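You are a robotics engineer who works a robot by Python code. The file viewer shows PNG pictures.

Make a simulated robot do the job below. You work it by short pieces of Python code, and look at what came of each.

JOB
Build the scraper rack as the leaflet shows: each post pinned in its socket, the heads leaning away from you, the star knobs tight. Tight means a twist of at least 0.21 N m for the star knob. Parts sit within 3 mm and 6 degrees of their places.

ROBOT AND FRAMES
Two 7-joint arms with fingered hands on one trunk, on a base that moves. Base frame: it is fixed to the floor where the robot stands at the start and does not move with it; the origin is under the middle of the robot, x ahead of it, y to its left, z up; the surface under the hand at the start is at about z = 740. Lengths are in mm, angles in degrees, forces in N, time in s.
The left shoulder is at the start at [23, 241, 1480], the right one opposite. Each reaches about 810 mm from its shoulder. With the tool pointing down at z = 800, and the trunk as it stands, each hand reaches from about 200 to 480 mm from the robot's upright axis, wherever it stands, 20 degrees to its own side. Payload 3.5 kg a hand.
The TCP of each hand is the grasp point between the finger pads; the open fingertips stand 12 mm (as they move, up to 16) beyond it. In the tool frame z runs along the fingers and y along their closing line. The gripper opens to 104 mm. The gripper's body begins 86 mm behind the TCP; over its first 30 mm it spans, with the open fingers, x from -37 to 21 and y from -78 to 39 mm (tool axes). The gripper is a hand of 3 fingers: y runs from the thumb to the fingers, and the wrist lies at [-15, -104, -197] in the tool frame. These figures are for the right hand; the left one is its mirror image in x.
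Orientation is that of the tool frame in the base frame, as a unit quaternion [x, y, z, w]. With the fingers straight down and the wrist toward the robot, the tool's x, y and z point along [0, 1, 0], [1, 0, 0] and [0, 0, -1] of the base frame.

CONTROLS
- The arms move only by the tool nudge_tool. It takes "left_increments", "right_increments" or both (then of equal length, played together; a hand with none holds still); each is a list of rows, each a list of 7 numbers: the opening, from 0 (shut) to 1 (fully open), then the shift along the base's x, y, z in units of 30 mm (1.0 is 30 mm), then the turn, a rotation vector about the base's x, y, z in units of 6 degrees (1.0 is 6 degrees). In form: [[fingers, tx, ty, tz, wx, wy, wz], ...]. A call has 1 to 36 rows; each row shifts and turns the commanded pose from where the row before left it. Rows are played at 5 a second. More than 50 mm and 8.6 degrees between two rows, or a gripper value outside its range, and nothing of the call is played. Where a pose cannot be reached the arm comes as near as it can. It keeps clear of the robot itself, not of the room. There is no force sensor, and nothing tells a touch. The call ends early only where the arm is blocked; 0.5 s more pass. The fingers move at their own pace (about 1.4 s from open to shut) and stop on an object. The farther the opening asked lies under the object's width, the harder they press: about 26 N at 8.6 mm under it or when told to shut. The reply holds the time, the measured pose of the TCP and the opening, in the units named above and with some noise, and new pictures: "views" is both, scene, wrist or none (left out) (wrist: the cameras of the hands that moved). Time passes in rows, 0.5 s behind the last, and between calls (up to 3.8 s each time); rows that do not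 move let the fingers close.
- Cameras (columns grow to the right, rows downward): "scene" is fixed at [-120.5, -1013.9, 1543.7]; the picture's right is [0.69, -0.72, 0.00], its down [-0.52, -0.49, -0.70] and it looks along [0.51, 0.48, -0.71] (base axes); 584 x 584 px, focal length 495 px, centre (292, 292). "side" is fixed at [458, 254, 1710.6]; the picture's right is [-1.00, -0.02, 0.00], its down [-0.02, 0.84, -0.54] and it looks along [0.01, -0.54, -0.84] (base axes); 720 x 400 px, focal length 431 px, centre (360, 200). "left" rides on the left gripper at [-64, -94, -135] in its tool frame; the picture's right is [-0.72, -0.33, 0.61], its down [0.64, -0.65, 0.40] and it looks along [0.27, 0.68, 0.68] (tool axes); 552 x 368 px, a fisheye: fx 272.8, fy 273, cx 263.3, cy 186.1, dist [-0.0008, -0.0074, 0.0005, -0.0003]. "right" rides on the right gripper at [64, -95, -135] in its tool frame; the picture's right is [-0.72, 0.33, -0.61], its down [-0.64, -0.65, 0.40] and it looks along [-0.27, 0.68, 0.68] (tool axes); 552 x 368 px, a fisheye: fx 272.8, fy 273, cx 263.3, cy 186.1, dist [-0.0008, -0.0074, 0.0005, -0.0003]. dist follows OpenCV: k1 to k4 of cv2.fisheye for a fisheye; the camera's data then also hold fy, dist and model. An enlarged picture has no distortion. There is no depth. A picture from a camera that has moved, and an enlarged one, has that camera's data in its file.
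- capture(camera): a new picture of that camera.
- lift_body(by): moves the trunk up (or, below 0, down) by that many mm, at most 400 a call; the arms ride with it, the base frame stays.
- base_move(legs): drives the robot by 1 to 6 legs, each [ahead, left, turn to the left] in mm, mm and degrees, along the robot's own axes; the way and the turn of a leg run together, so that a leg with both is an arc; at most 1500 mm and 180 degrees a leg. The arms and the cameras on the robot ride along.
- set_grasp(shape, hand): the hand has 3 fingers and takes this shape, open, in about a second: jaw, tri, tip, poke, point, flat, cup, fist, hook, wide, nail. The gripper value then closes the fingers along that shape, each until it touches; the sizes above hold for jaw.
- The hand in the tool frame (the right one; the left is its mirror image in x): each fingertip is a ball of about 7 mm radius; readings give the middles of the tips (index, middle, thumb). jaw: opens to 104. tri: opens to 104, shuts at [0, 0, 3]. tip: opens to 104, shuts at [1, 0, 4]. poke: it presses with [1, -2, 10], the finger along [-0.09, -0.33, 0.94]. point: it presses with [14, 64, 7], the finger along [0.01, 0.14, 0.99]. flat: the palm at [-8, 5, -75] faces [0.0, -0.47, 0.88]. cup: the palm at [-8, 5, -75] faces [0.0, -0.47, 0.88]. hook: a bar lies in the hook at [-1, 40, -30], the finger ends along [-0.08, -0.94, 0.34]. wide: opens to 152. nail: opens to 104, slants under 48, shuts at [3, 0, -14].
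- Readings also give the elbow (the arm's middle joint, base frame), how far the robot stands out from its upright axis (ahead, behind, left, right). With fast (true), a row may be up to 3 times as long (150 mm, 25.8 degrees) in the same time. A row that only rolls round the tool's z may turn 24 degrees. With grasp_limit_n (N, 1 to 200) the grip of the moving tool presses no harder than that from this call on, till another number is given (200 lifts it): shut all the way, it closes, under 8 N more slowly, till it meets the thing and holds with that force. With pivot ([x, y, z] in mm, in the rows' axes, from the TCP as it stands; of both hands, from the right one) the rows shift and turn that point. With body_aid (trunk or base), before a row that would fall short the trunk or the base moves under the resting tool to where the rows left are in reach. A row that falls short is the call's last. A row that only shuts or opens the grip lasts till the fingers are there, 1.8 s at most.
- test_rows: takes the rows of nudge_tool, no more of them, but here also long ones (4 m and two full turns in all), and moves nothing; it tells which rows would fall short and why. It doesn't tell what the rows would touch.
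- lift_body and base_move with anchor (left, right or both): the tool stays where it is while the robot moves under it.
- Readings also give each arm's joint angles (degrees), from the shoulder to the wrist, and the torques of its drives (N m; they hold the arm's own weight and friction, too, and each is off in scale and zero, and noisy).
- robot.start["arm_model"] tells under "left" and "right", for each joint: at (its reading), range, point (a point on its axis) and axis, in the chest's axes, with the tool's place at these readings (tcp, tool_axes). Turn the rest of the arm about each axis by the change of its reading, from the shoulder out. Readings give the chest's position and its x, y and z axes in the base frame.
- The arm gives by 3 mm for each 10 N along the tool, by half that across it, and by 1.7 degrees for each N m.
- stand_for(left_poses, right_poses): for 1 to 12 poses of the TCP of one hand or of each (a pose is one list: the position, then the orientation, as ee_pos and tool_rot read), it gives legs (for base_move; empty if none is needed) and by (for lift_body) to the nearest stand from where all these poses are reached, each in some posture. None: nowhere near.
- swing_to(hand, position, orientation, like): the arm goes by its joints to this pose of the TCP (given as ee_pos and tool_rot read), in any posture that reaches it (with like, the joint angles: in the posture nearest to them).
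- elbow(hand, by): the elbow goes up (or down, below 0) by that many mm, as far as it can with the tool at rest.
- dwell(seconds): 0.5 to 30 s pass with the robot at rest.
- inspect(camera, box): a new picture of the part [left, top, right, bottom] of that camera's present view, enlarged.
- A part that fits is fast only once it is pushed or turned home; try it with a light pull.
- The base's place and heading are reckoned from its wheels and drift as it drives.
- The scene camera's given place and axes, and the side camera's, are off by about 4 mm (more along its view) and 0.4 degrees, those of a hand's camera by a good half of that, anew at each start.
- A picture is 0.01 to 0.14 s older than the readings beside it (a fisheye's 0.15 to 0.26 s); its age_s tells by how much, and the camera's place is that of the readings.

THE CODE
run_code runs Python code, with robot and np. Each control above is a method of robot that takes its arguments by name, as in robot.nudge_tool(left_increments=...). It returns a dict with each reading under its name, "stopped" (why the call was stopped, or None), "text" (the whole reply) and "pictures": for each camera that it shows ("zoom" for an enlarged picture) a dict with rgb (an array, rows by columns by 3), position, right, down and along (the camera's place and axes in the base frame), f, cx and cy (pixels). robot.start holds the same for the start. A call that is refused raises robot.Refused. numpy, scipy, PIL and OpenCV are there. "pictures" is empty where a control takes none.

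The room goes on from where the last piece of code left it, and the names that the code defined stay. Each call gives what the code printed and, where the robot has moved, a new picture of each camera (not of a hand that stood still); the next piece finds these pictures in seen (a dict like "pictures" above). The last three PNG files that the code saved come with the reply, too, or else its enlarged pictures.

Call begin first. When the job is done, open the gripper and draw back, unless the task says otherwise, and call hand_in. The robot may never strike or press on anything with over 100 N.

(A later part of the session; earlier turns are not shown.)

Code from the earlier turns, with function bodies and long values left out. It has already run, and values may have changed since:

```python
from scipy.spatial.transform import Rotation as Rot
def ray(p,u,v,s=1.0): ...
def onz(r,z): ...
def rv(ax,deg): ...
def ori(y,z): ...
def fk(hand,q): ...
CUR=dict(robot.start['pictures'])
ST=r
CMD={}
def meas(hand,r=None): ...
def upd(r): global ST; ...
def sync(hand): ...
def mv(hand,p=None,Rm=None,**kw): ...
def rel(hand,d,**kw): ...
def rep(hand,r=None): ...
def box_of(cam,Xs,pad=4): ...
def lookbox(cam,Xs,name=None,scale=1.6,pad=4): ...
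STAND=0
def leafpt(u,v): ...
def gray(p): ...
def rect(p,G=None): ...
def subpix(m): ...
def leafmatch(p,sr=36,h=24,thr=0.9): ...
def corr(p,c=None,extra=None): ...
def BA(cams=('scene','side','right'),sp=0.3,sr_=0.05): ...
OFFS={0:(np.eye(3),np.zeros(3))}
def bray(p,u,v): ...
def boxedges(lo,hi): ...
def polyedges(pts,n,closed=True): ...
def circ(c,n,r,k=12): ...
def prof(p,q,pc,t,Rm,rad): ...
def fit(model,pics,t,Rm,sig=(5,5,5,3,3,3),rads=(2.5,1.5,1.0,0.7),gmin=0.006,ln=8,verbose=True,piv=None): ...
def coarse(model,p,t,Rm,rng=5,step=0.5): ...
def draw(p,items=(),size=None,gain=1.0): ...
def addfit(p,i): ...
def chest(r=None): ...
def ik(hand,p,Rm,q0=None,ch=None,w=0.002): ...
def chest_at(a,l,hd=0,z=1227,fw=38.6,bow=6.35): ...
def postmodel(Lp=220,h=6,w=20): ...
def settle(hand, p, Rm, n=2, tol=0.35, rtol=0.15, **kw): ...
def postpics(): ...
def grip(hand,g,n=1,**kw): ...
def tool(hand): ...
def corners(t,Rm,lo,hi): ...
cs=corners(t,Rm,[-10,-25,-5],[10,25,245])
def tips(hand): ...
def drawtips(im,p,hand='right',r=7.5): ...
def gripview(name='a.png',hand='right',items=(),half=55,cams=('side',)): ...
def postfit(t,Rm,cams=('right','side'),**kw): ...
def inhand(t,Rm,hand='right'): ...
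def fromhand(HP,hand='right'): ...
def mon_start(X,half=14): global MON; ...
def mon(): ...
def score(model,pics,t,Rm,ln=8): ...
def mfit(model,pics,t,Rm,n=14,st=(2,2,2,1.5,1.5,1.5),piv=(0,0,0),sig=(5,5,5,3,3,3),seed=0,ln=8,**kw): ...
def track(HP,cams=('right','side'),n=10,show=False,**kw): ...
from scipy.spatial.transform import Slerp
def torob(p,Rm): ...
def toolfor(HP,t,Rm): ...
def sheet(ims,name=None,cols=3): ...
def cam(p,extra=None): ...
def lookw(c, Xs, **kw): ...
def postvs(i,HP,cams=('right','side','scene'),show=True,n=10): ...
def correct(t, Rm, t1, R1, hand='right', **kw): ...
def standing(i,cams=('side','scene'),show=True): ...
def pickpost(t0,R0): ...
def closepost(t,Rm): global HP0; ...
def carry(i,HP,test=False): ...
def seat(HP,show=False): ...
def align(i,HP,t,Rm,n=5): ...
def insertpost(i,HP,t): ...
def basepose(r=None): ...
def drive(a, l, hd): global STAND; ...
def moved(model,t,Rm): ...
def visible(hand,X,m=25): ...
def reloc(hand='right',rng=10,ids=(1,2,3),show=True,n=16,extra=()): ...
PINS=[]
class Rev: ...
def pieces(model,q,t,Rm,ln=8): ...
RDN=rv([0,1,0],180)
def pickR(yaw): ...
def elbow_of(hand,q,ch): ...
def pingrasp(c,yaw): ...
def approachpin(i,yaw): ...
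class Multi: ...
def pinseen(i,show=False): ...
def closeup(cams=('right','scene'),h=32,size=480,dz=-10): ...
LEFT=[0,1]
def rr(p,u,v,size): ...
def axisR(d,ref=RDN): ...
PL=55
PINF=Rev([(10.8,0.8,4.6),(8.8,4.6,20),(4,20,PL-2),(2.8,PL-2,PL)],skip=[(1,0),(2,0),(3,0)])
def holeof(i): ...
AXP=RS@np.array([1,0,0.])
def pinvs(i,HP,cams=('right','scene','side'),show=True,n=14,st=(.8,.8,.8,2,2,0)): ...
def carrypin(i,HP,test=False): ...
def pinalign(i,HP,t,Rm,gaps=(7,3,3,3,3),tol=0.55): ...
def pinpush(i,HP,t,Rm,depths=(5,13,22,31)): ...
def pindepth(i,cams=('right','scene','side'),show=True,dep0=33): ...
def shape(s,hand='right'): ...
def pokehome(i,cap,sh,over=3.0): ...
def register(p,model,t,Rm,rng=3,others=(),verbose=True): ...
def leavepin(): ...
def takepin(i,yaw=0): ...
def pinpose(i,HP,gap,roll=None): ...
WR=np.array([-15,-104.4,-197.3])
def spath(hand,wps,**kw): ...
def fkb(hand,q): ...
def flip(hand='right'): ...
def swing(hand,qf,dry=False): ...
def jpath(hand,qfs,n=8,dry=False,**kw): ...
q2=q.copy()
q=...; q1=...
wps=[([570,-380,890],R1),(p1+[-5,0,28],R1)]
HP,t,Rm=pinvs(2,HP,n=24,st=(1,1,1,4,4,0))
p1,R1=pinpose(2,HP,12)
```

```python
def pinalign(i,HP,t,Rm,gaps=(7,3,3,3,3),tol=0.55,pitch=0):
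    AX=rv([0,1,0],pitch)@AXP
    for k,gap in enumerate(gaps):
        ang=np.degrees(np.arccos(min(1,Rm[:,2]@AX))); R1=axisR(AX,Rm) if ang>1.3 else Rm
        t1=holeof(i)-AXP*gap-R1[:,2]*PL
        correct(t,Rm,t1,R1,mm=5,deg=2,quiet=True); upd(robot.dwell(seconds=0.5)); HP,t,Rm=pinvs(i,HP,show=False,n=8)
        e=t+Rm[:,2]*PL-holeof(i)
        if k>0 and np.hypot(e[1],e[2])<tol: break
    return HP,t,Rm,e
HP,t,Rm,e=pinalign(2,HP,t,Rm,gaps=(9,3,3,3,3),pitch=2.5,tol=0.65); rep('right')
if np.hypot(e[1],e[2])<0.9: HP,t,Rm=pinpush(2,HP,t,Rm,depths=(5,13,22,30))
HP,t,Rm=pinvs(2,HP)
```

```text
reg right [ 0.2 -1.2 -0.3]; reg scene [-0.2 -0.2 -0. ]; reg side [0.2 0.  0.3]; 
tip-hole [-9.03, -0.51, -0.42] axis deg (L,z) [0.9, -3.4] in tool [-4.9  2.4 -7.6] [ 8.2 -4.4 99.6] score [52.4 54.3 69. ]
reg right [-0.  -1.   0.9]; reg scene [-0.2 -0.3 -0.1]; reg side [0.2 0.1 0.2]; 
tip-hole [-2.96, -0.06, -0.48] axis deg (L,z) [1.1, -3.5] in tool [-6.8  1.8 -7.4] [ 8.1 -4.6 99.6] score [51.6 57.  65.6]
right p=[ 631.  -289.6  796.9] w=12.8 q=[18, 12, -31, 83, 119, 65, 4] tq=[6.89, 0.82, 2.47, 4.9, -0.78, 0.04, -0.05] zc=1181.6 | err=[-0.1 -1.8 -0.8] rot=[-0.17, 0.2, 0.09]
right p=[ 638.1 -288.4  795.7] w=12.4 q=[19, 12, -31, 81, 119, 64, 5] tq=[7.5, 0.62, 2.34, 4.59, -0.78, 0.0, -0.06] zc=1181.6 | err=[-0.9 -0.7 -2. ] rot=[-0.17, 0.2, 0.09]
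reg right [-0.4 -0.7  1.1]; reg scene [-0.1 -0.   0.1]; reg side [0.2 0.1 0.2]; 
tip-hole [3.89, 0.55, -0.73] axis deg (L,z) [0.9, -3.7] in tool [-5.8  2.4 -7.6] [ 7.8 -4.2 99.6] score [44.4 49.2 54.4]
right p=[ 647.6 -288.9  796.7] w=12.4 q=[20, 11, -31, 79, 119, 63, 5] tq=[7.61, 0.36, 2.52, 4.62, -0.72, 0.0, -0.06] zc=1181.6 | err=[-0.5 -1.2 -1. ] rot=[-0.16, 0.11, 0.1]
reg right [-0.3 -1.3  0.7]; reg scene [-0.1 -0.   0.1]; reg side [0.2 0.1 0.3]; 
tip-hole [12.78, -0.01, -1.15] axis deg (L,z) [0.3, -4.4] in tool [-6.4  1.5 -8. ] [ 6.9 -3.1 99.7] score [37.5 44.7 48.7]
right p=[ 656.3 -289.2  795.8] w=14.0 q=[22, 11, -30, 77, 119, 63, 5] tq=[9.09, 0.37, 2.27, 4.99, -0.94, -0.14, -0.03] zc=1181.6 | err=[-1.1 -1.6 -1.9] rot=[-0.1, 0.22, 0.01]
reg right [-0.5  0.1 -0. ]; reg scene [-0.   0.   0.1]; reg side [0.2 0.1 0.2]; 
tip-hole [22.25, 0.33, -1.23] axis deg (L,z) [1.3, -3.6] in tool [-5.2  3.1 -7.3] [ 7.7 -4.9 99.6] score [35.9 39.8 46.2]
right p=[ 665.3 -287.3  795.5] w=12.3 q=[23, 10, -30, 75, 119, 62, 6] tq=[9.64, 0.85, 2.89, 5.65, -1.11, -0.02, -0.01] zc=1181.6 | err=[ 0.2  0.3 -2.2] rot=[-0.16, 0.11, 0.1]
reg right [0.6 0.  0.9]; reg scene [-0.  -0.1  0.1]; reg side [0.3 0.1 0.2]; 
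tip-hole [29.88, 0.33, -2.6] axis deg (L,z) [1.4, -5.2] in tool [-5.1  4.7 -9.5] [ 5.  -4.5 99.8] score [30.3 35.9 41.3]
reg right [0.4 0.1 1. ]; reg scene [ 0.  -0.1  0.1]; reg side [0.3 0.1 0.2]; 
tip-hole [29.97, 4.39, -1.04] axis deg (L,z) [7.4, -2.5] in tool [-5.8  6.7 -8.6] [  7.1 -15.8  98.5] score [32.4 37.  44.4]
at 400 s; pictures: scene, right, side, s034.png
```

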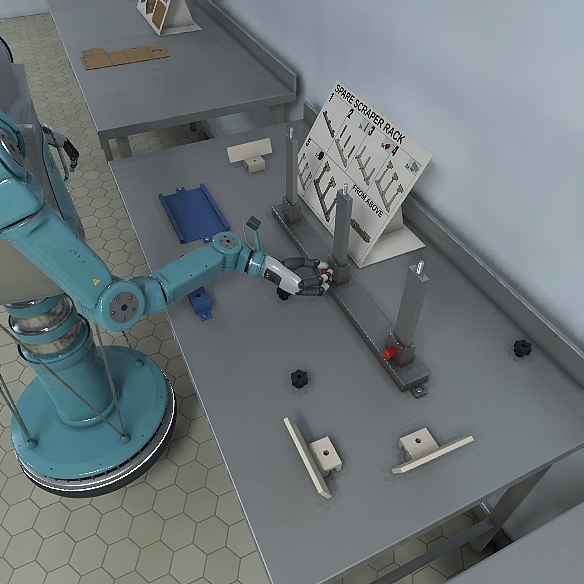

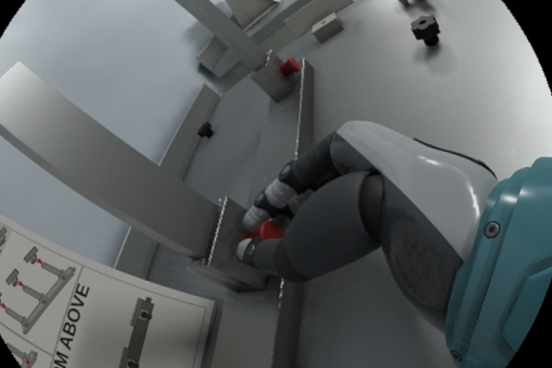

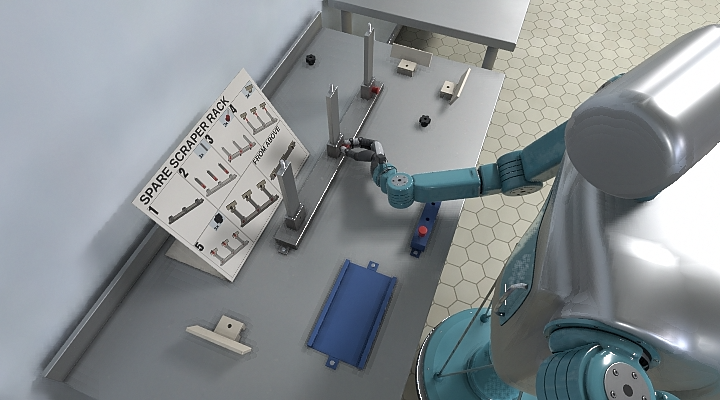

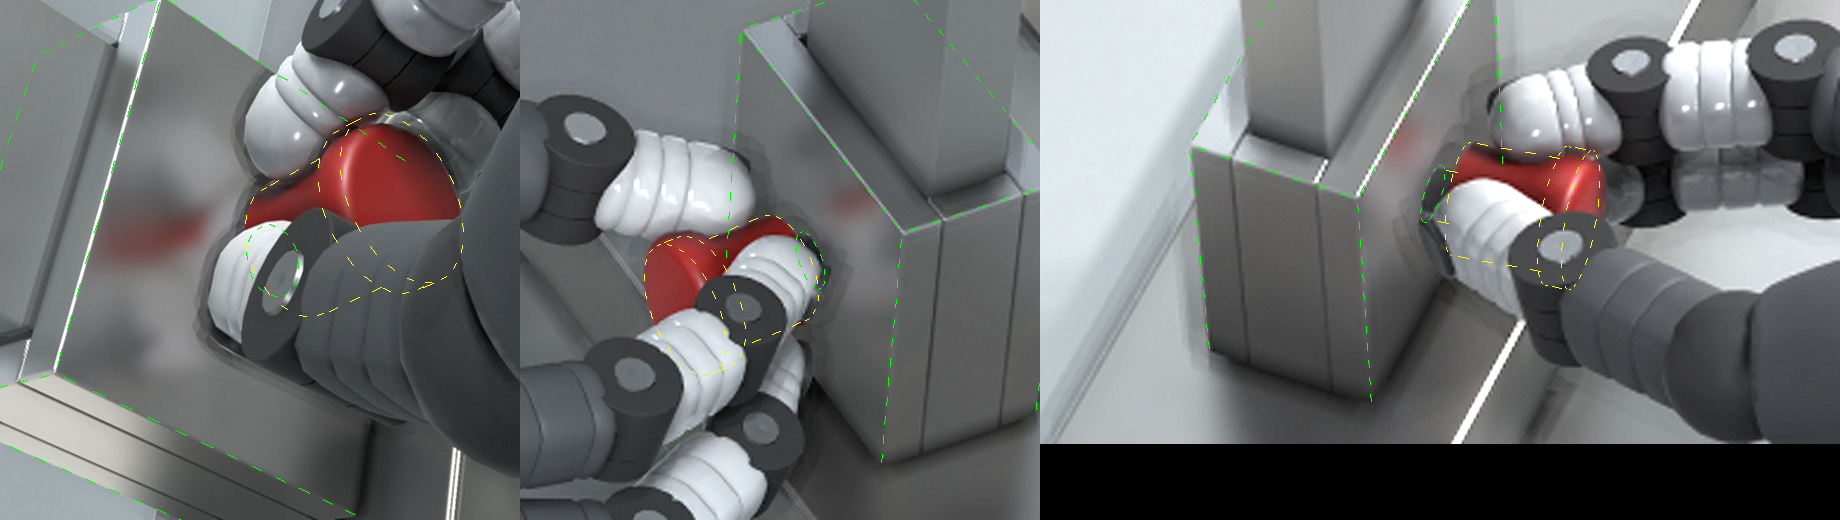

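```python
def finishpin(i):
    grip('right',0.26,3)
    spath('right',[(CMD['right'][0]+[-22,0,4],None),(CMD['right'][0]+[-55,0,35],rv([0,1,0],8)@CMD['right'][1])],mm=8,quiet=True)
    shape('poke'); cap,sh=pindepth(i,dep0=30,show=False)
    return pokehome(i,cap,sh)
cap,sh=finishpin(2)
```

```text
right p=[ 665.3 -287.5  795.6] w=26.7 q=[23, 10, -30, 75, 119, 62, 6] tq=[8.12, 0.85, 2.33, 4.69, -0.69, 0.04, -0.06] zc=1181.6 | err=[ 0.2  0.1 -2.1] rot=[-0.17, 0.2, 0.09]
right p=[ 610.3 -288.8  832.4] w=0.0 q=[14, 14, -28, 99, 130, 73, -15] tq=[6.08, 1.16, 2.43, 4.89, -0.65, -0.24, -0.06] zc=1181.1 | err=[ 0.2 -1.3 -0.3] rot=[-0.51, -0.12, 0.1]
[[1.0, 7.4, 3.9], [-8.9, -2.6, -42.3], [11.9, 1.4, -38.3]]
pin 2 knob face - hole [-4.44, 0.24, -0.91] axis [-2.6, 1.7] [45.9 45.8 45.9]
settled [ 639.9 -280.2  788. ] off [-0.4  0.5  0.9] [-0.1, 0.13, 0.2] cmd-off [0.1 0.  1.9]
right p=[ 650.1 -282.2  787.2] w=0.0 q=[21, 18, -34, 85, 131, 62, -21] tq=[10.87, 0.72, 3.48, 5.38, -0.84, -0.86, -0.03] zc=1181.8 | err=[-2.3 -2.  -2.7] rot=[-0.59, 0.1, -0.02]
[2.9, -2.2, 1.4]
pin 2 knob face - hole [-0.17, 0.41, -0.77] axis [-2.1, 0.2] [41.1 45.  46.4]
at 413 s; pictures: scene, right, side, s035.png
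```

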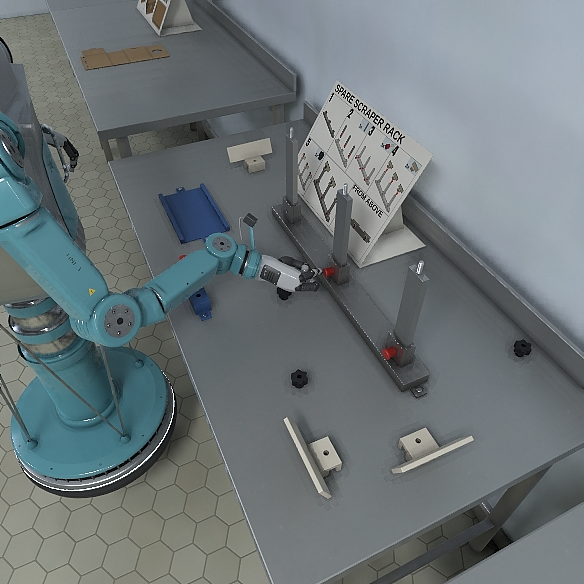

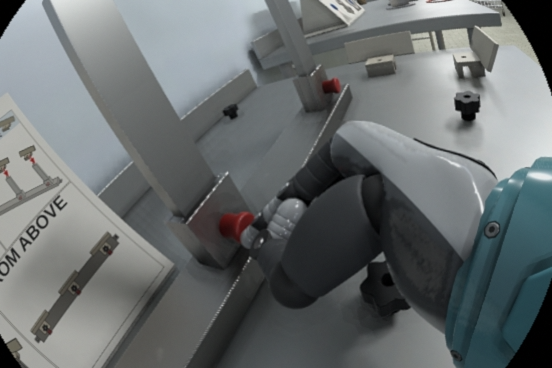

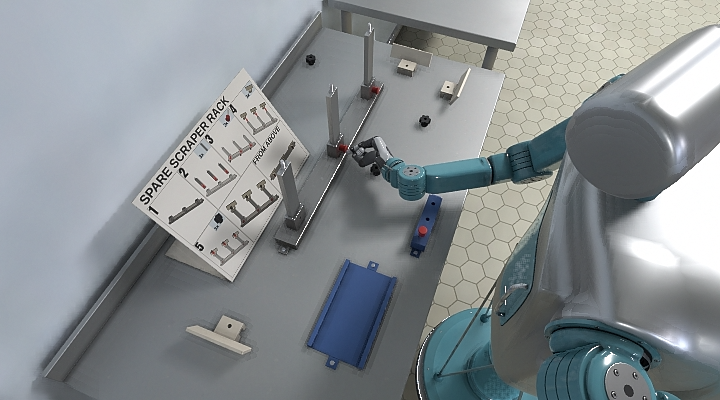

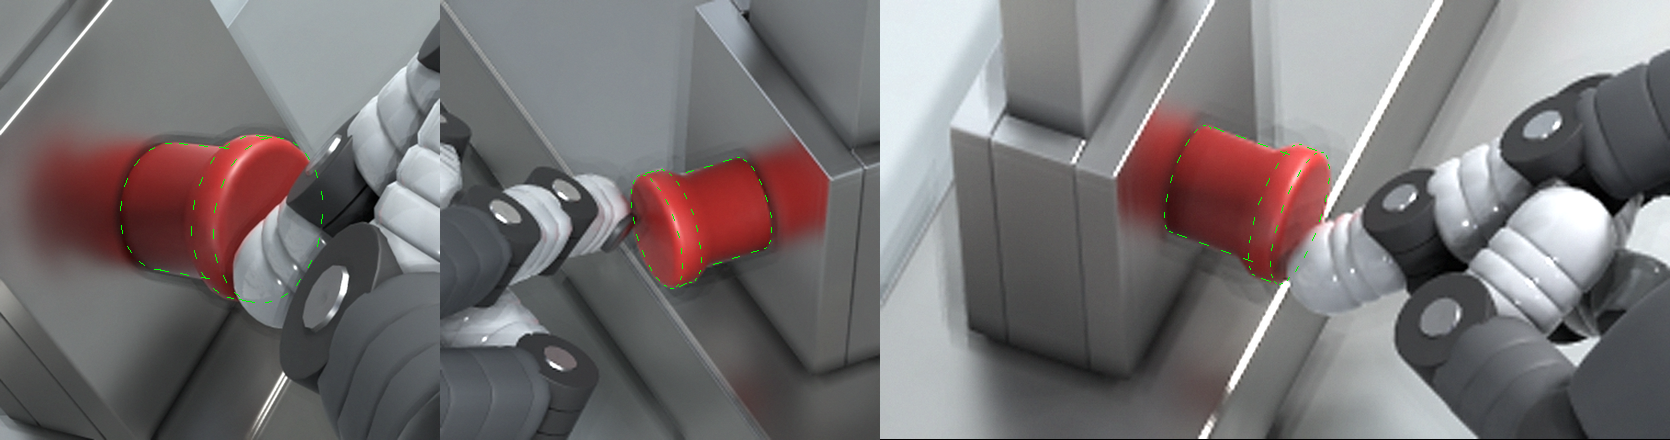

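```python
import inspect as _i
def pokehome(i,cap,sh,over=3.0):
    R_=rv([0,0,1],8)@rv([0,1,0],24)@ori([0,-1,0],[1,0,0]); ft=np.array([2.5,-0.5,3.2])
    p_,R_=torob(cap-sh-AXP*(6.5+5)-R_@ft,R_); ax=OFFS[STAND][0].T@AXP
    off=CMD['right'][0]-meas('right')[0]
    spath('right',[(p_+off-ax*12+[0,0,5],R_),(p_+off,R_)],mm=8,deg=4,quiet=True); upd(robot.dwell(seconds=0.5)); settle('right',p_,R_,n=1,tol=1.0,rtol=1)
    gap=-(cap+AXP*20-holeof(i))@AXP
    spath('right',[(CMD['right'][0]+ax*(5+gap+over),None)],mm=2); upd(robot.dwell(seconds=0.5)); print(ST['right_fingertips'][0])
    return pindepth(i,dep0=35)
leavepin(); _=pindepth(2,show=False,dep0=35)
for yaw in (0,-20,-40,-60):
    p_,R_=pingrasp(PINS[0],yaw); p0,R0=CMD['right']; Rh=Slerp([0,1],Rot.from_matrix([R0,R_]))([0.5,0.9]).as_matrix()
    wps=[(np.array([520,(p0[1]+p_[1])/2,880]),Rh[0]),(p_+[40,0,60],Rh[1]),(p_+[0,0,36],R_)]
    print(yaw,np.round(ik('right',p_,R_,q0=[5,10,-40,120,135,100,-150])[0]),end=' '); spath('right',wps+[(p_,R_)],test=True)
```

```text
right p=[ 586.4 -279.8  857.8] w=92.6 q=[11, 23, -32, 112, 135, 73, -33] tq=[5.52, 2.6, 3.29, 4.76, -0.72, -0.2, -0.03] zc=1181.8 | err=[-1.   0.3 -2.1] rot=[-0.53, 0.02, 0.15]
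[[5.0, 50.7, 4.7], [-10.4, 51.3, 4.1], [0.0, -56.3, 2.1]]
pin 2 knob face - hole [-0.45, -0.86, -0.88] axis [-0.4, 2.3] [45.4 45.1 48.3]
0 [   0.    0.  -48.  122.  131.   98. -158.] 17 every row is in reach
-20 [   0.  -11.  -42.  113.  120.  104. -149.] 16 right hand would fall short: row 13, 14, 15 (row 13: the arm would meet the robot's body; short by 8.0 mm and 3.0 degrees; another posture of the arm reaches the last pose; with body_aid the robot looks for a place from which the rows are in reach)
-40 [   5.  -19.  -37.  104.  114.  112. -137.] 15 right hand would fall short: row 10, 11, 12, 13, 14 (row 10: the arm would meet the robot's body; short by 8.0 mm and 2.0 degrees; another posture of the arm reaches the last pose; with body_aid the robot looks for a place from which the rows are in reach)
-60 [   7.  -23.  -29.   99.  112.  115. -124.] 14 right hand would fall short: row 8, 9, 10, 11, 12, 13 (row 8: the arm would meet the robot's body; short by 19.0 mm and 6.0 degrees; another posture of the arm reaches the last pose; with body_aid the robot looks for a place from which the rows are in reach)
at 420 s; pictures: scene, right, side, 1127_zoom.png, 1128_zoom.png, 1129_zoom.png
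```

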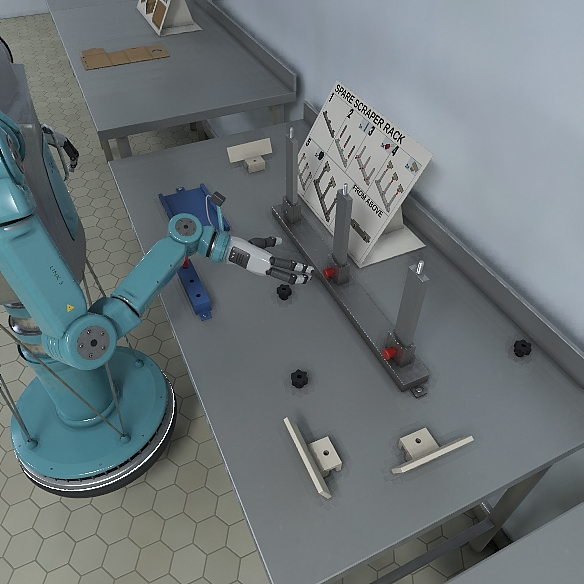

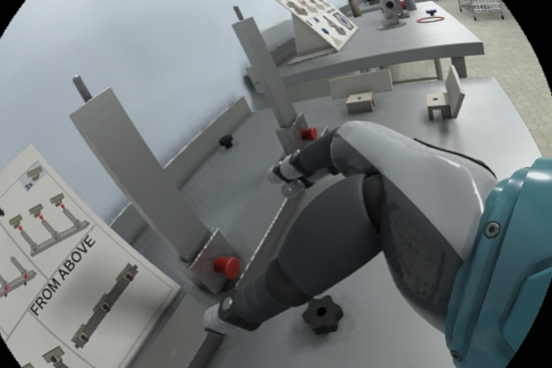

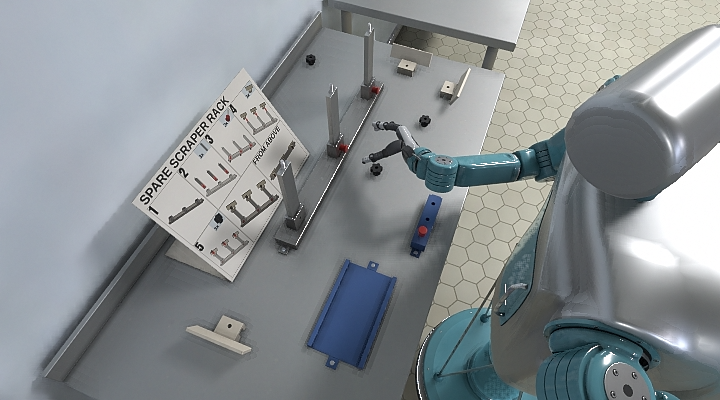

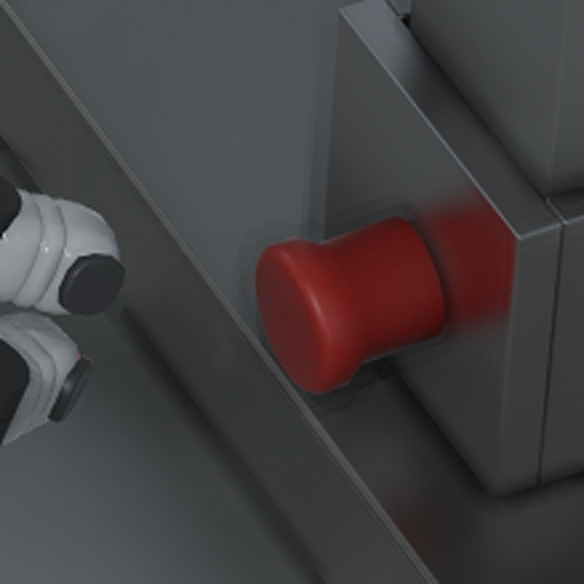

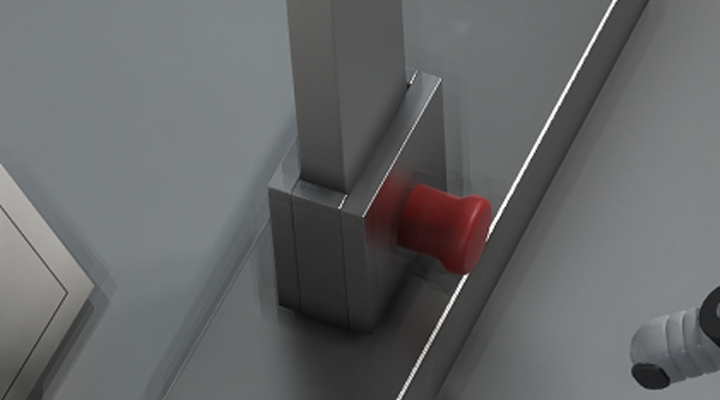

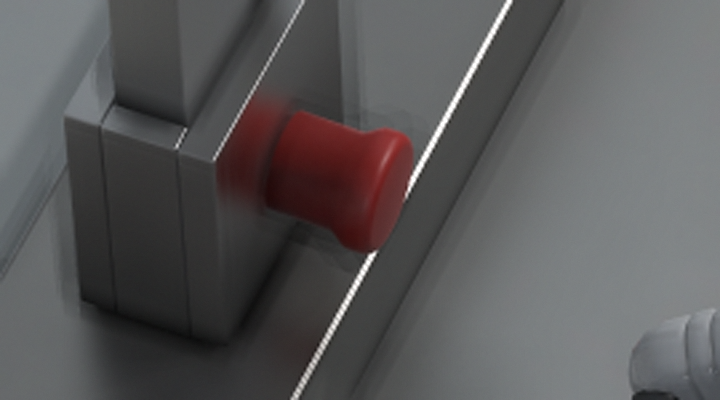

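```python
def takepin(i,yaw=0):
    p_,R_=pingrasp(PINS[i],yaw); p0,R0=CMD['right']; Rh=Slerp([0,1],Rot.from_matrix([R0,R_]))([0.5,0.9]).as_matrix()
    wps=[(np.array([520,(p0[1]+p_[1])/2,880]),Rh[0]),(p_+[40,0,60],Rh[1]),(p_+[0,0,36],R_)]
    assert spath('right',wps+[(p_,R_)],test=True)
    spath('right',wps,g=0.33,mm=20,deg=7); upd(robot.dwell(seconds=0.5))
    t1,_=pinseen(i); p_,R_=pingrasp(t1,yaw); d=p_-meas('right')[0]
    spath('right',[(CMD['right'][0]+[d[0]*.6,d[1]*.6,-10],None),(CMD['right'][0]+d*[.6,.6,1],None)],mm=7); upd(robot.dwell(seconds=0.5))
    for k in range(5):
        t1,_=pinseen(i); p_,R_=pingrasp(t1,yaw); d=p_-meas('right')[0]; print('to go',d)
        if np.linalg.norm(d)<1.3 or k==4: break
        spath('right',[(CMD['right'][0]+d*0.6,None)],mm=2,quiet=True); upd(robot.dwell(seconds=0.5))
    assert np.linalg.norm(d)<2.5
    grip('right',0.15,3); grip('right',0.09,3); upd(robot.dwell(seconds=0.5)); print(ST['right_fingertips'])
    H=inhand(t1,RDN); LEFT.remove(i)
    spath('right',[(CMD['right'][0]+[0,0,37],None)],mm=4); upd(robot.dwell(seconds=0.5))
    ps,ims=closeup(h=30,size=500,dz=-15); a,b=ps; a['shift']=PINS[i]-t1
    t,Rm=fromhand(H); t,Rm=mfit(PINF,[a,b],t+a['shift'],Rm,n=20,st=(1,1,1,5,5,0),sig=(2,2,2,8,8,8),piv=[0,0,13])
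    sheet([draw(p,[(PINF,t,Rm)],size=500,gain=1.4) for p in (a,b)])
    H=inhand(t-a['shift'],Rm); print(H[0],H[1][:,2]*100); return H
HP=takepin(0)
cs=cam({**CUR['scene'],'cam':'scene'}); print('left bench corner',onz(ray(cs,97,133),741),onz(ray(cs,47,0),741),'this bench left corner',onz(ray(cs,109,162),741))
```

```text
17 every row is in reach
right p=[ 387.1 -118.1  823.4] w=35.0 q=[15, 8, -58, 127, 142, 115, -151] tq=[3.74, -3.08, 1.81, 4.05, -0.45, -0.18, 0.02] zc=1181.5 | err=[-0.8  0.5 -2.9] rot=[0.07, 0.01, 0.26]
pins seen [ 1.3  1.7 -1.9]
right p=[ 390.1 -117.8  788.4] w=35.0 q=[12, 9, -58, 122, 142, 109, -146] tq=[3.29, -1.92, 1.72, 4.36, -0.45, -0.29, 0.08] zc=1181.5 | err=[ 1.   0.2 -2.7] rot=[0.14, 0.06, 0.09]
pins seen [ 0.3  1.9 -2.7]
to go [-1.9  1.1 -0.8]
pins seen [ 1.1  3.3 -0.9]
to go [-1.4  3.2  1.2]
pins seen [ 1.2  2.  -2.5]
to go [ 1.9 -0.7 -0.5]
pins seen [-0.3  2.9 -1.7]
to go [-1.9  1.   0. ]
pins seen [ 0.5  2.7 -0.8]
to go [0.6 0.9 2.5]
Traceback (most recent call last):
  File "code85", line 21, in <module>
    HP=takepin(0)
  File "code85", line 13, in takepin
    assert np.linalg.norm(d)<2.5
           ^^^^^^^^^^^^^^^^^^^^^
AssertionError
at 434 s; pictures: scene, right, side, 1165_zoom.png, 1169_zoom.png, 1171_zoom.png
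```

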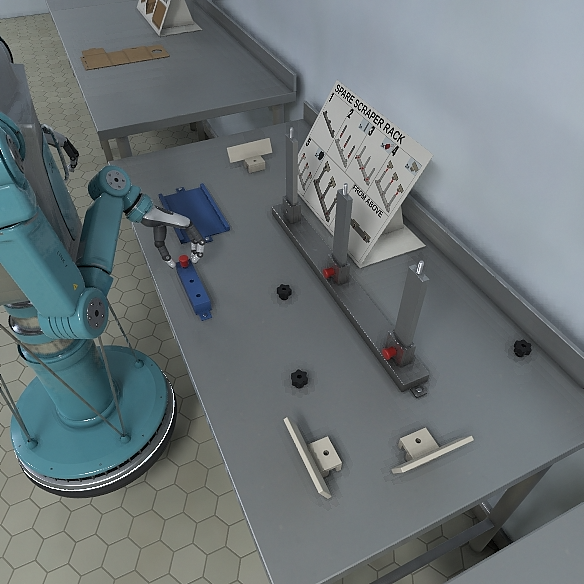

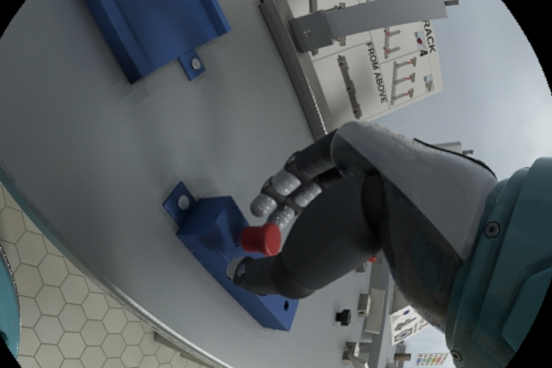

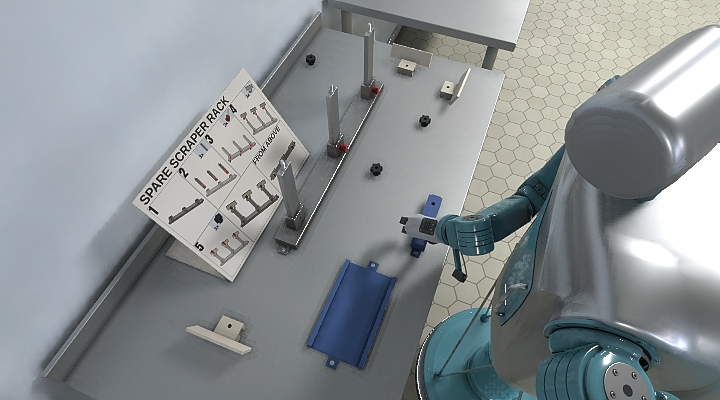

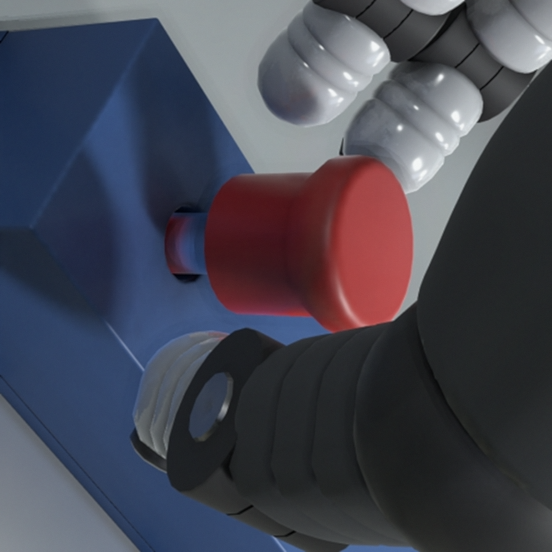

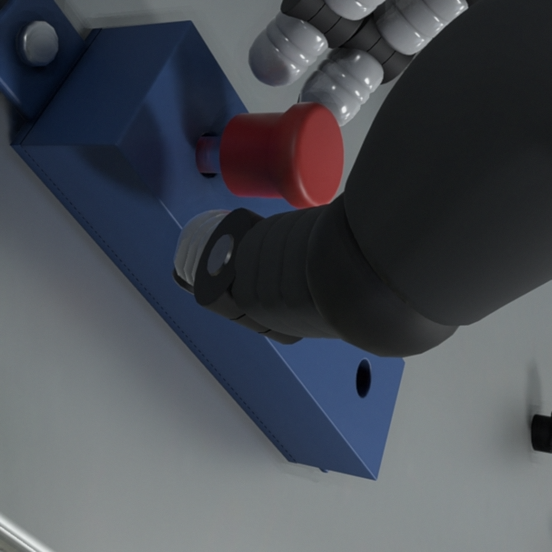

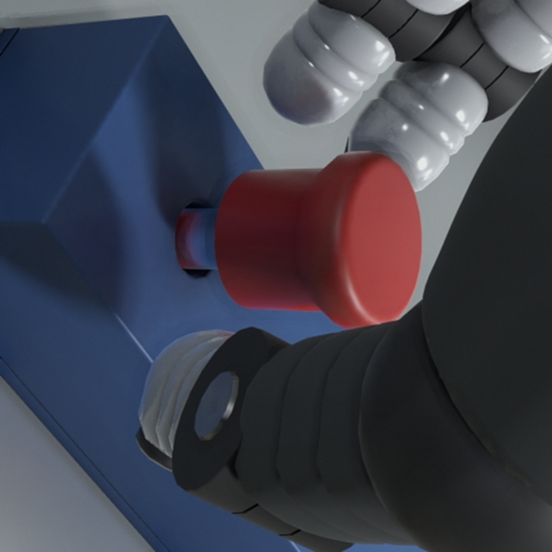

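```python
spath('right',[(CMD['right'][0]+[0,0,1.0],None)],mm=2,quiet=True); upd(robot.dwell(seconds=0.5))
i=0; t1,_=pinseen(i); p_,R_=pingrasp(t1,0); print('to go',p_-meas('right')[0])
grip('right',0.15,3); grip('right',0.09,3); upd(robot.dwell(seconds=0.5)); print(ST['right_fingertips'])
H=inhand(t1,RDN); LEFT.remove(i)
spath('right',[(CMD['right'][0]+[0,0,38],None)],mm=4); upd(robot.dwell(seconds=0.5))
ps,ims=closeup(h=30,size=500,dz=-15); a,b=ps; a['shift']=PINS[i]-t1
t,Rm=fromhand(H); t,Rm=mfit(PINF,[a,b],t+a['shift'],Rm,n=20,st=(1,1,1,5,5,0),sig=(2,2,2,8,8,8),piv=[0,0,13])
sheet([draw(p,[(PINF,t,Rm)],size=500,gain=1.4) for p in (a,b)])
HP=inhand(t-a['shift'],Rm); print(HP[0],HP[1][:,2]*100)
cs=cam({**CUR['scene'],'cam':'scene'}); print('left bench corner',onz(ray(cs,97,133),741),onz(ray(cs,47,0),741),'this bench left corner',onz(ray(cs,109,162),741))
```

```text
pins seen [ 0.7  2.5 -1.3]
to go [ 0.9 -0.9 -0.4]
right p=[ 387.7 -115.3  789.3] w=14.7 q=[12, 9, -58, 122, 142, 109, -146] tq=[3.63, -2.56, 1.65, 4.52, -0.48, -0.15, 0.0] zc=1181.5 | err=[ 0.7 -0.1 -2.8] rot=[0.16, -0.06, 0.28]
right p=[ 387.8 -115.2  789.3] w=13.5 q=[12, 9, -58, 122, 142, 109, -146] tq=[3.54, -2.2, 1.8, 4.49, -0.55, -0.08, -0.01] zc=1181.5 | err=[ 0.7  0.1 -2.8] rot=[0.16, -0.06, 0.28]
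[[6.1, 10.4, 3.5], [-11.2, 13.1, 4.6], [-0.1, -12.3, 2.6]]
right p=[ 389.3 -115.4  826.9] w=12.6 q=[15, 7, -58, 127, 141, 116, -151] tq=[4.08, -3.07, 1.66, 4.09, -0.43, -0.28, 0.02] zc=1181.5 | err=[ 2.2 -0.2 -3.2] rot=[0.16, -0.06, 0.28]
fit t [387.05, -118.82, 837.5] rot [17.58, -178.43, 9.52] shift [-0.01, 0.05, 0.06, -0.19, -0.18, -1.6] [('right', 33, 74, 0.12), ('scene', 52, 76, 0.11)]
[-7.3  0.2 -7.8] [32.1  0.1 94.7]
left bench corner [310.3 674.7 741. ] [ 311.8 2295.2  741. ] this bench left corner [313.1 473.2 741. ]
at 442 s; pictures: scene, right, side, s036.png
```

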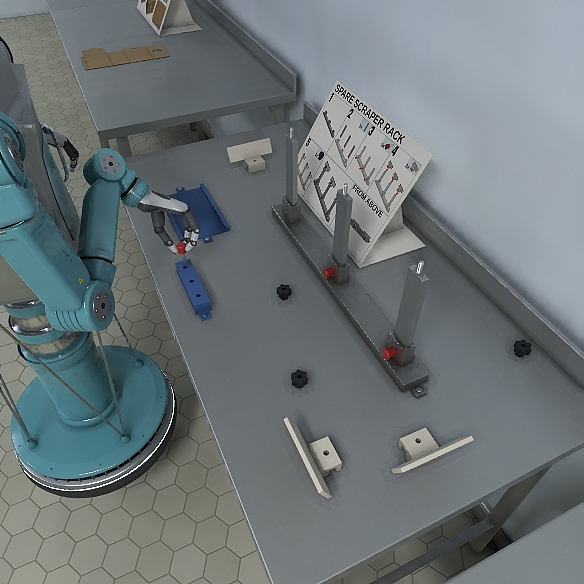

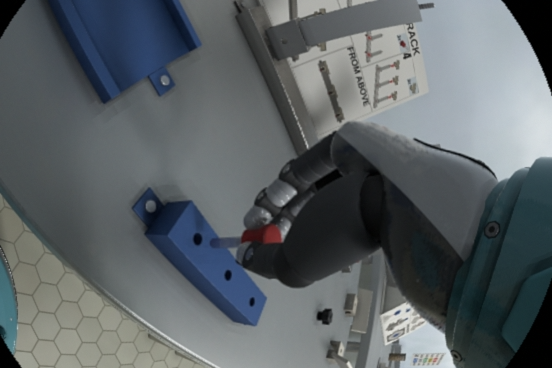

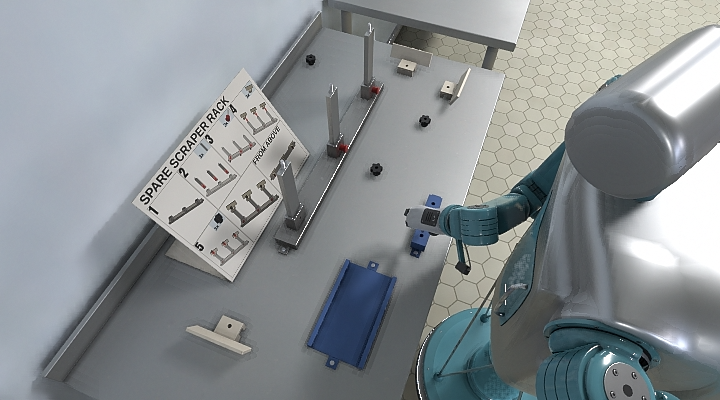

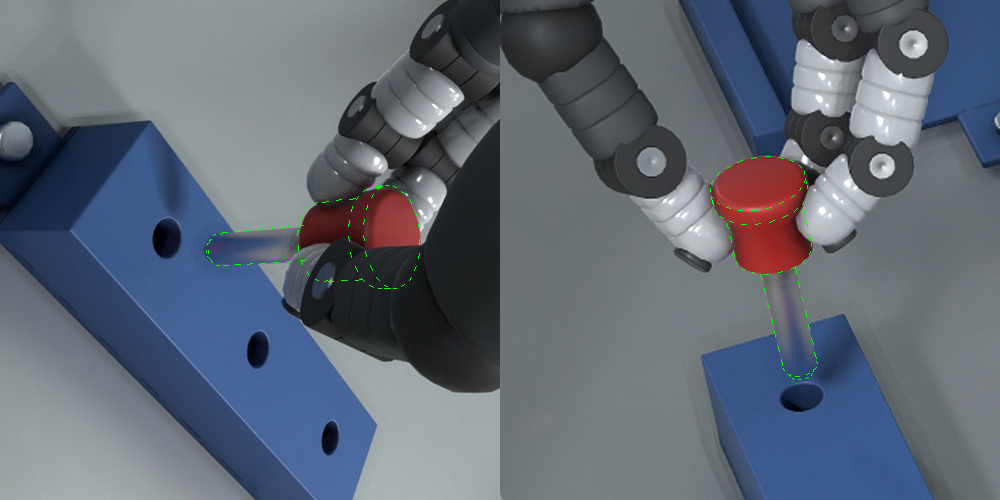

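```python
ROLL=6
p1,R1=pinpose(2,HP,15); p0,R0=CMD['right']; Rh=Slerp([0,1],Rot.from_matrix([R0,R1]))([0.1,0.5]).as_matrix()
wps=[(p0+[45,-10,20],Rh[0]),(np.array([520,-220,870]),Rh[1]),(p1+[-35,0,45],R1)]
assert spath('right',wps,test=True)
spath('right',wps,mm=16,deg=6)
drive(45,236,0); upd(robot.dwell(seconds=0.5))
_=reloc(rng=12,ids=(1,2))
```

```text
17 every row is in reach
right p=[ 586.2 -290.   835.8] w=12.4 q=[7, 12, -24, 105, 125, 67, -25] tq=[4.79, 1.63, 2.3, 5.35, -0.63, -0.26, -0.08] zc=1181.7 | err=[ 1.1  0.  -2.7] rot=[-0.33, 0.31, -0.21]
base [ 46.4 237.    0. ] -0.6 None [556.0, 264.0, 508.0, 357.0]
right p=[582.9 -38.7 835.1] w=12.5 q=[7, 12, -23, 105, 125, 67, -25] tq=[4.77, 1.77, 2.17, 5.16, -0.7, -0.25, -0.06] zc=1182.0 | err=[ 1.6  1.6 -3.4] rot=[-0.1, 0.09, 0.02]
seen shift [ 1.5  4.3 -0.3] yaw -0.15 [68.1 60.1]
at 450 s; pictures: scene, right, left, side, s037.png
```

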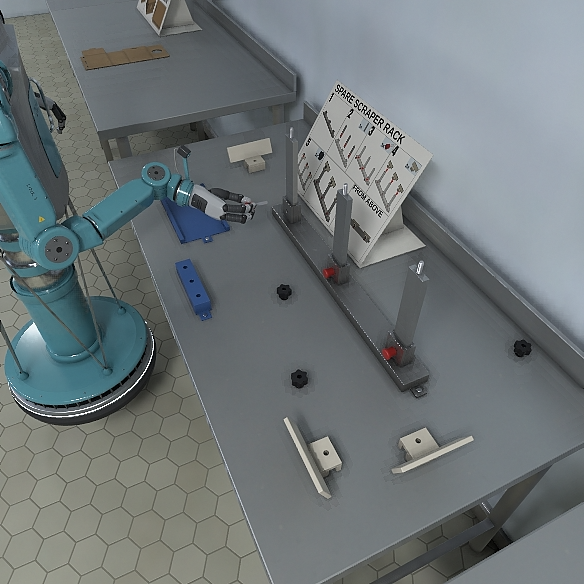

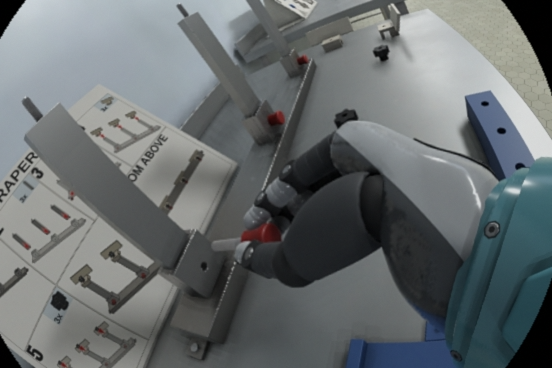

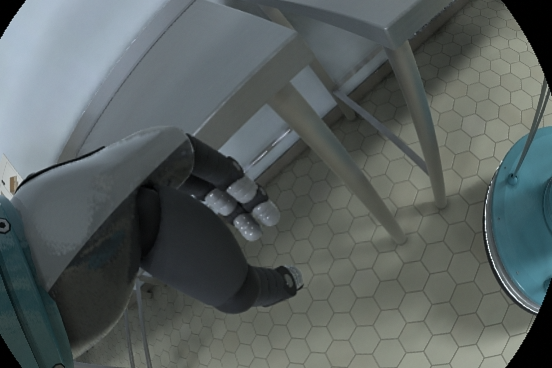

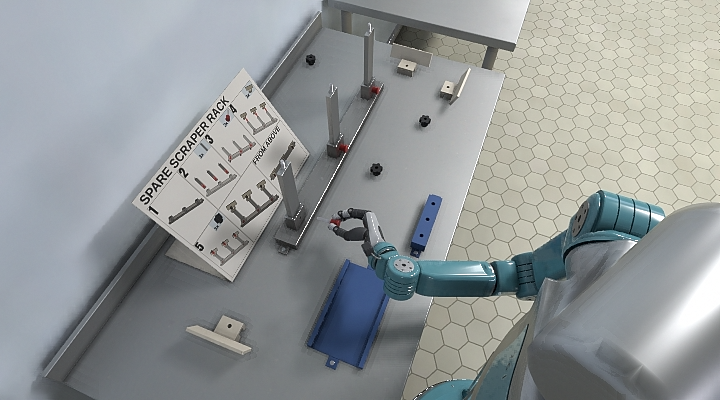

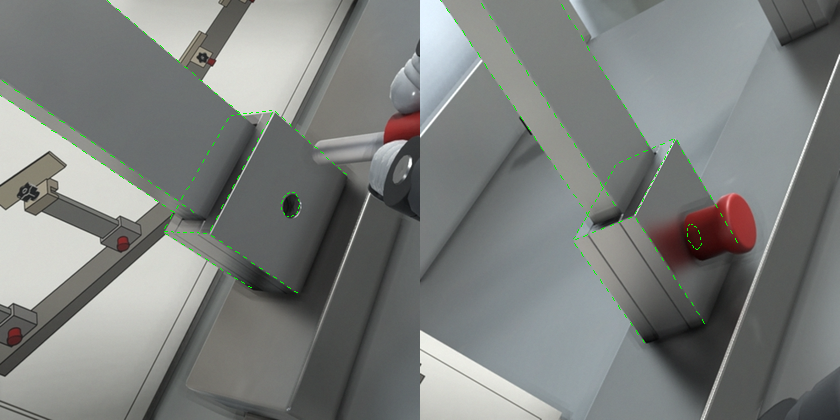

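```python
p1,R1=pinpose(1,HP,15)
assert spath('right',[(p1,R1),(p1+[50,0,0],R1)],test=True)
spath('right',[(p1+[0,0,2],R1)],mm=10); upd(robot.dwell(seconds=0.5))
HP,t,Rm=pinvs(1,HP,n=20,st=(1,1,1,3,3,0),show=False)
HP,t,Rm,e=pinalign(1,HP,t,Rm,gaps=(8,3,3,3,3),pitch=0.5,tol=0.65); rep('right')
if np.hypot(e[1],e[2])<0.9: HP,t,Rm=pinpush(1,HP,t,Rm,depths=(5,13,22,30))
HP,t,Rm=pinvs(1,HP)
```

```text
4 every row is in reach
right p=[621.  -37.9 792.1] w=11.0 q=[15, 13, -27, 88, 124, 64, -15] tq=[6.78, 0.9, 2.46, 5.15, -0.66, -0.09, -0.08] zc=1182.3 | err=[ 1.1  2.6 -4.1] rot=[-0.19, 0.08, -0.0]
reg right [0.4 0.1 1.6]; reg scene [-0.2  0.   0.2]; reg side [ 0.2 -0.4  0.3]; 
tip-hole [-12.74, 3.28, -3.7] axis deg (L,z) [1.7, -2.7] in tool [-7.7  1.4 -6.7] [27.5 -2.5 96.1] score [56.2 60.9 64.3]
reg right [-0.2  0.1  2.2]; reg scene [-0.2  0.1  0.2]; reg side [ 0.2 -0.4  0.3]; 
tip-hole [-7.19, 0.21, -1.46] axis deg (L,z) [-0.4, -3.0] in tool [-7.8  0.2 -6.2] [23.2 -1.2 97.3] score [50.5 58.3 63.4]
reg right [-0.2 -0.8  0.6]; reg scene [-0.1  0.1  0.2]; reg side [ 0.2 -0.4  0.3]; 
tip-hole [-3.46, 0.29, -0.76] axis deg (L,z) [0.3, -1.6] in tool [-5.3 -1.  -6.8] [21.9 -2.2 97.5] score [55.6 64.4 62.8]
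reg right [-0.   1.2 -0.6]; reg scene [-0.2  0.1  0.2]; reg side [ 0.2 -0.4  0.3]; 
tip-hole [-2.74, -0.12, 0.27] axis deg (L,z) [0.4, -1.4] in tool [-5.3  1.8 -7.1] [22.1 -2.4 97.5] score [55.3 64.8 63.6]
right p=[630.7 -40.7 795.5] w=11.0 q=[17, 12, -29, 84, 120, 64, -7] tq=[6.98, 1.32, 2.46, 4.86, -0.74, -0.01, -0.03] zc=1181.8 | err=[ 1.8  2.6 -2.7] rot=[-0.09, 0.38, -0.24]
right p=[638.9 -39.3 795.6] w=11.0 q=[19, 12, -29, 82, 120, 63, -6] tq=[7.64, 0.73, 2.35, 4.62, -0.76, 0.07, -0.03] zc=1181.8 | err=[ 2.2  3.9 -2.6] rot=[-0.09, 0.38, -0.24]
reg right [-1.1 -0.1  1.6]; reg scene [-0.2 -0.1  0.2]; reg side [ 0.1 -0.2  0.5]; 
tip-hole [4.2, 0.66, -0.16] axis deg (L,z) [0.5, -1.9] in tool [-7.7  1.4 -6.5] [21.3 -2.4 97.7] score [42.9 54.8 53.8]
right p=[646.8 -41.2 794.6] w=11.0 q=[20, 11, -29, 80, 120, 62, -6] tq=[7.91, 0.73, 2.59, 4.55, -0.66, -0.08, -0.05] zc=1181.8 | err=[ 1.4  2.  -3.6] rot=[-0.09, 0.38, -0.24]
reg right [ 1.5 -0.2  2.1]; reg scene [-0.1  0.1  0.2]; reg side [ 0.2 -0.2  0.4]; 
tip-hole [13.03, 0.77, -0.77] axis deg (L,z) [0.4, -2.0] in tool [-8.3 -0.7 -8.3] [21.1 -2.3 97.7] score [40.1 48.8 48.5]
right p=[655.7 -39.8 794.6] w=11.1 q=[22, 11, -29, 78, 120, 62, -6] tq=[8.17, 0.57, 2.27, 4.55, -0.77, -0.04, 0.0] zc=1181.8 | err=[ 1.3  3.4 -3.6] rot=[-0.09, 0.38, -0.24]
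reg right [-1.2 -0.2  1.8]; reg scene [-0.1 -0.   0.2]; reg side [ 0.2 -0.2  0.5]; 
tip-hole [21.87, 0.66, -0.37] axis deg (L,z) [0.0, -1.6] in tool [-7.2  0.5 -5.7] [22.  -1.7 97.5] score [35.3 42.9 47.3]
right p=[663.8 -40.6 794.1] w=11.1 q=[23, 10, -28, 75, 120, 61, -6] tq=[8.68, 0.42, 2.46, 4.7, -0.75, -0.04, -0.01] zc=1181.8 | err=[ 1.3  2.5 -4.1] rot=[-0.09, 0.38, -0.24]
reg right [-0.4  0.7  1.4]; reg scene [0.  0.  0.2]; reg side [ 0.2 -0.2  0.4]; 
tip-hole [30.7, 3.36, -1.3] axis deg (L,z) [3.7, -2.2] in tool [-6.4  1.3 -5.8] [20.2 -8.  97.6] score [34.6 41.  41.2]
reg right [-0.4  0.7  1.4]; reg scene [0.  0.1 0.2]; reg side [ 0.2 -0.2  0.4]; 
tip-hole [30.58, 3.53, -0.98] axis deg (L,z) [4.0, -2.0] in tool [-6.3  1.4 -5.9] [20.5 -8.5 97.5] score [34.9 40.7 40.2]
at 465 s; pictures: scene, right, side, s038.png
```

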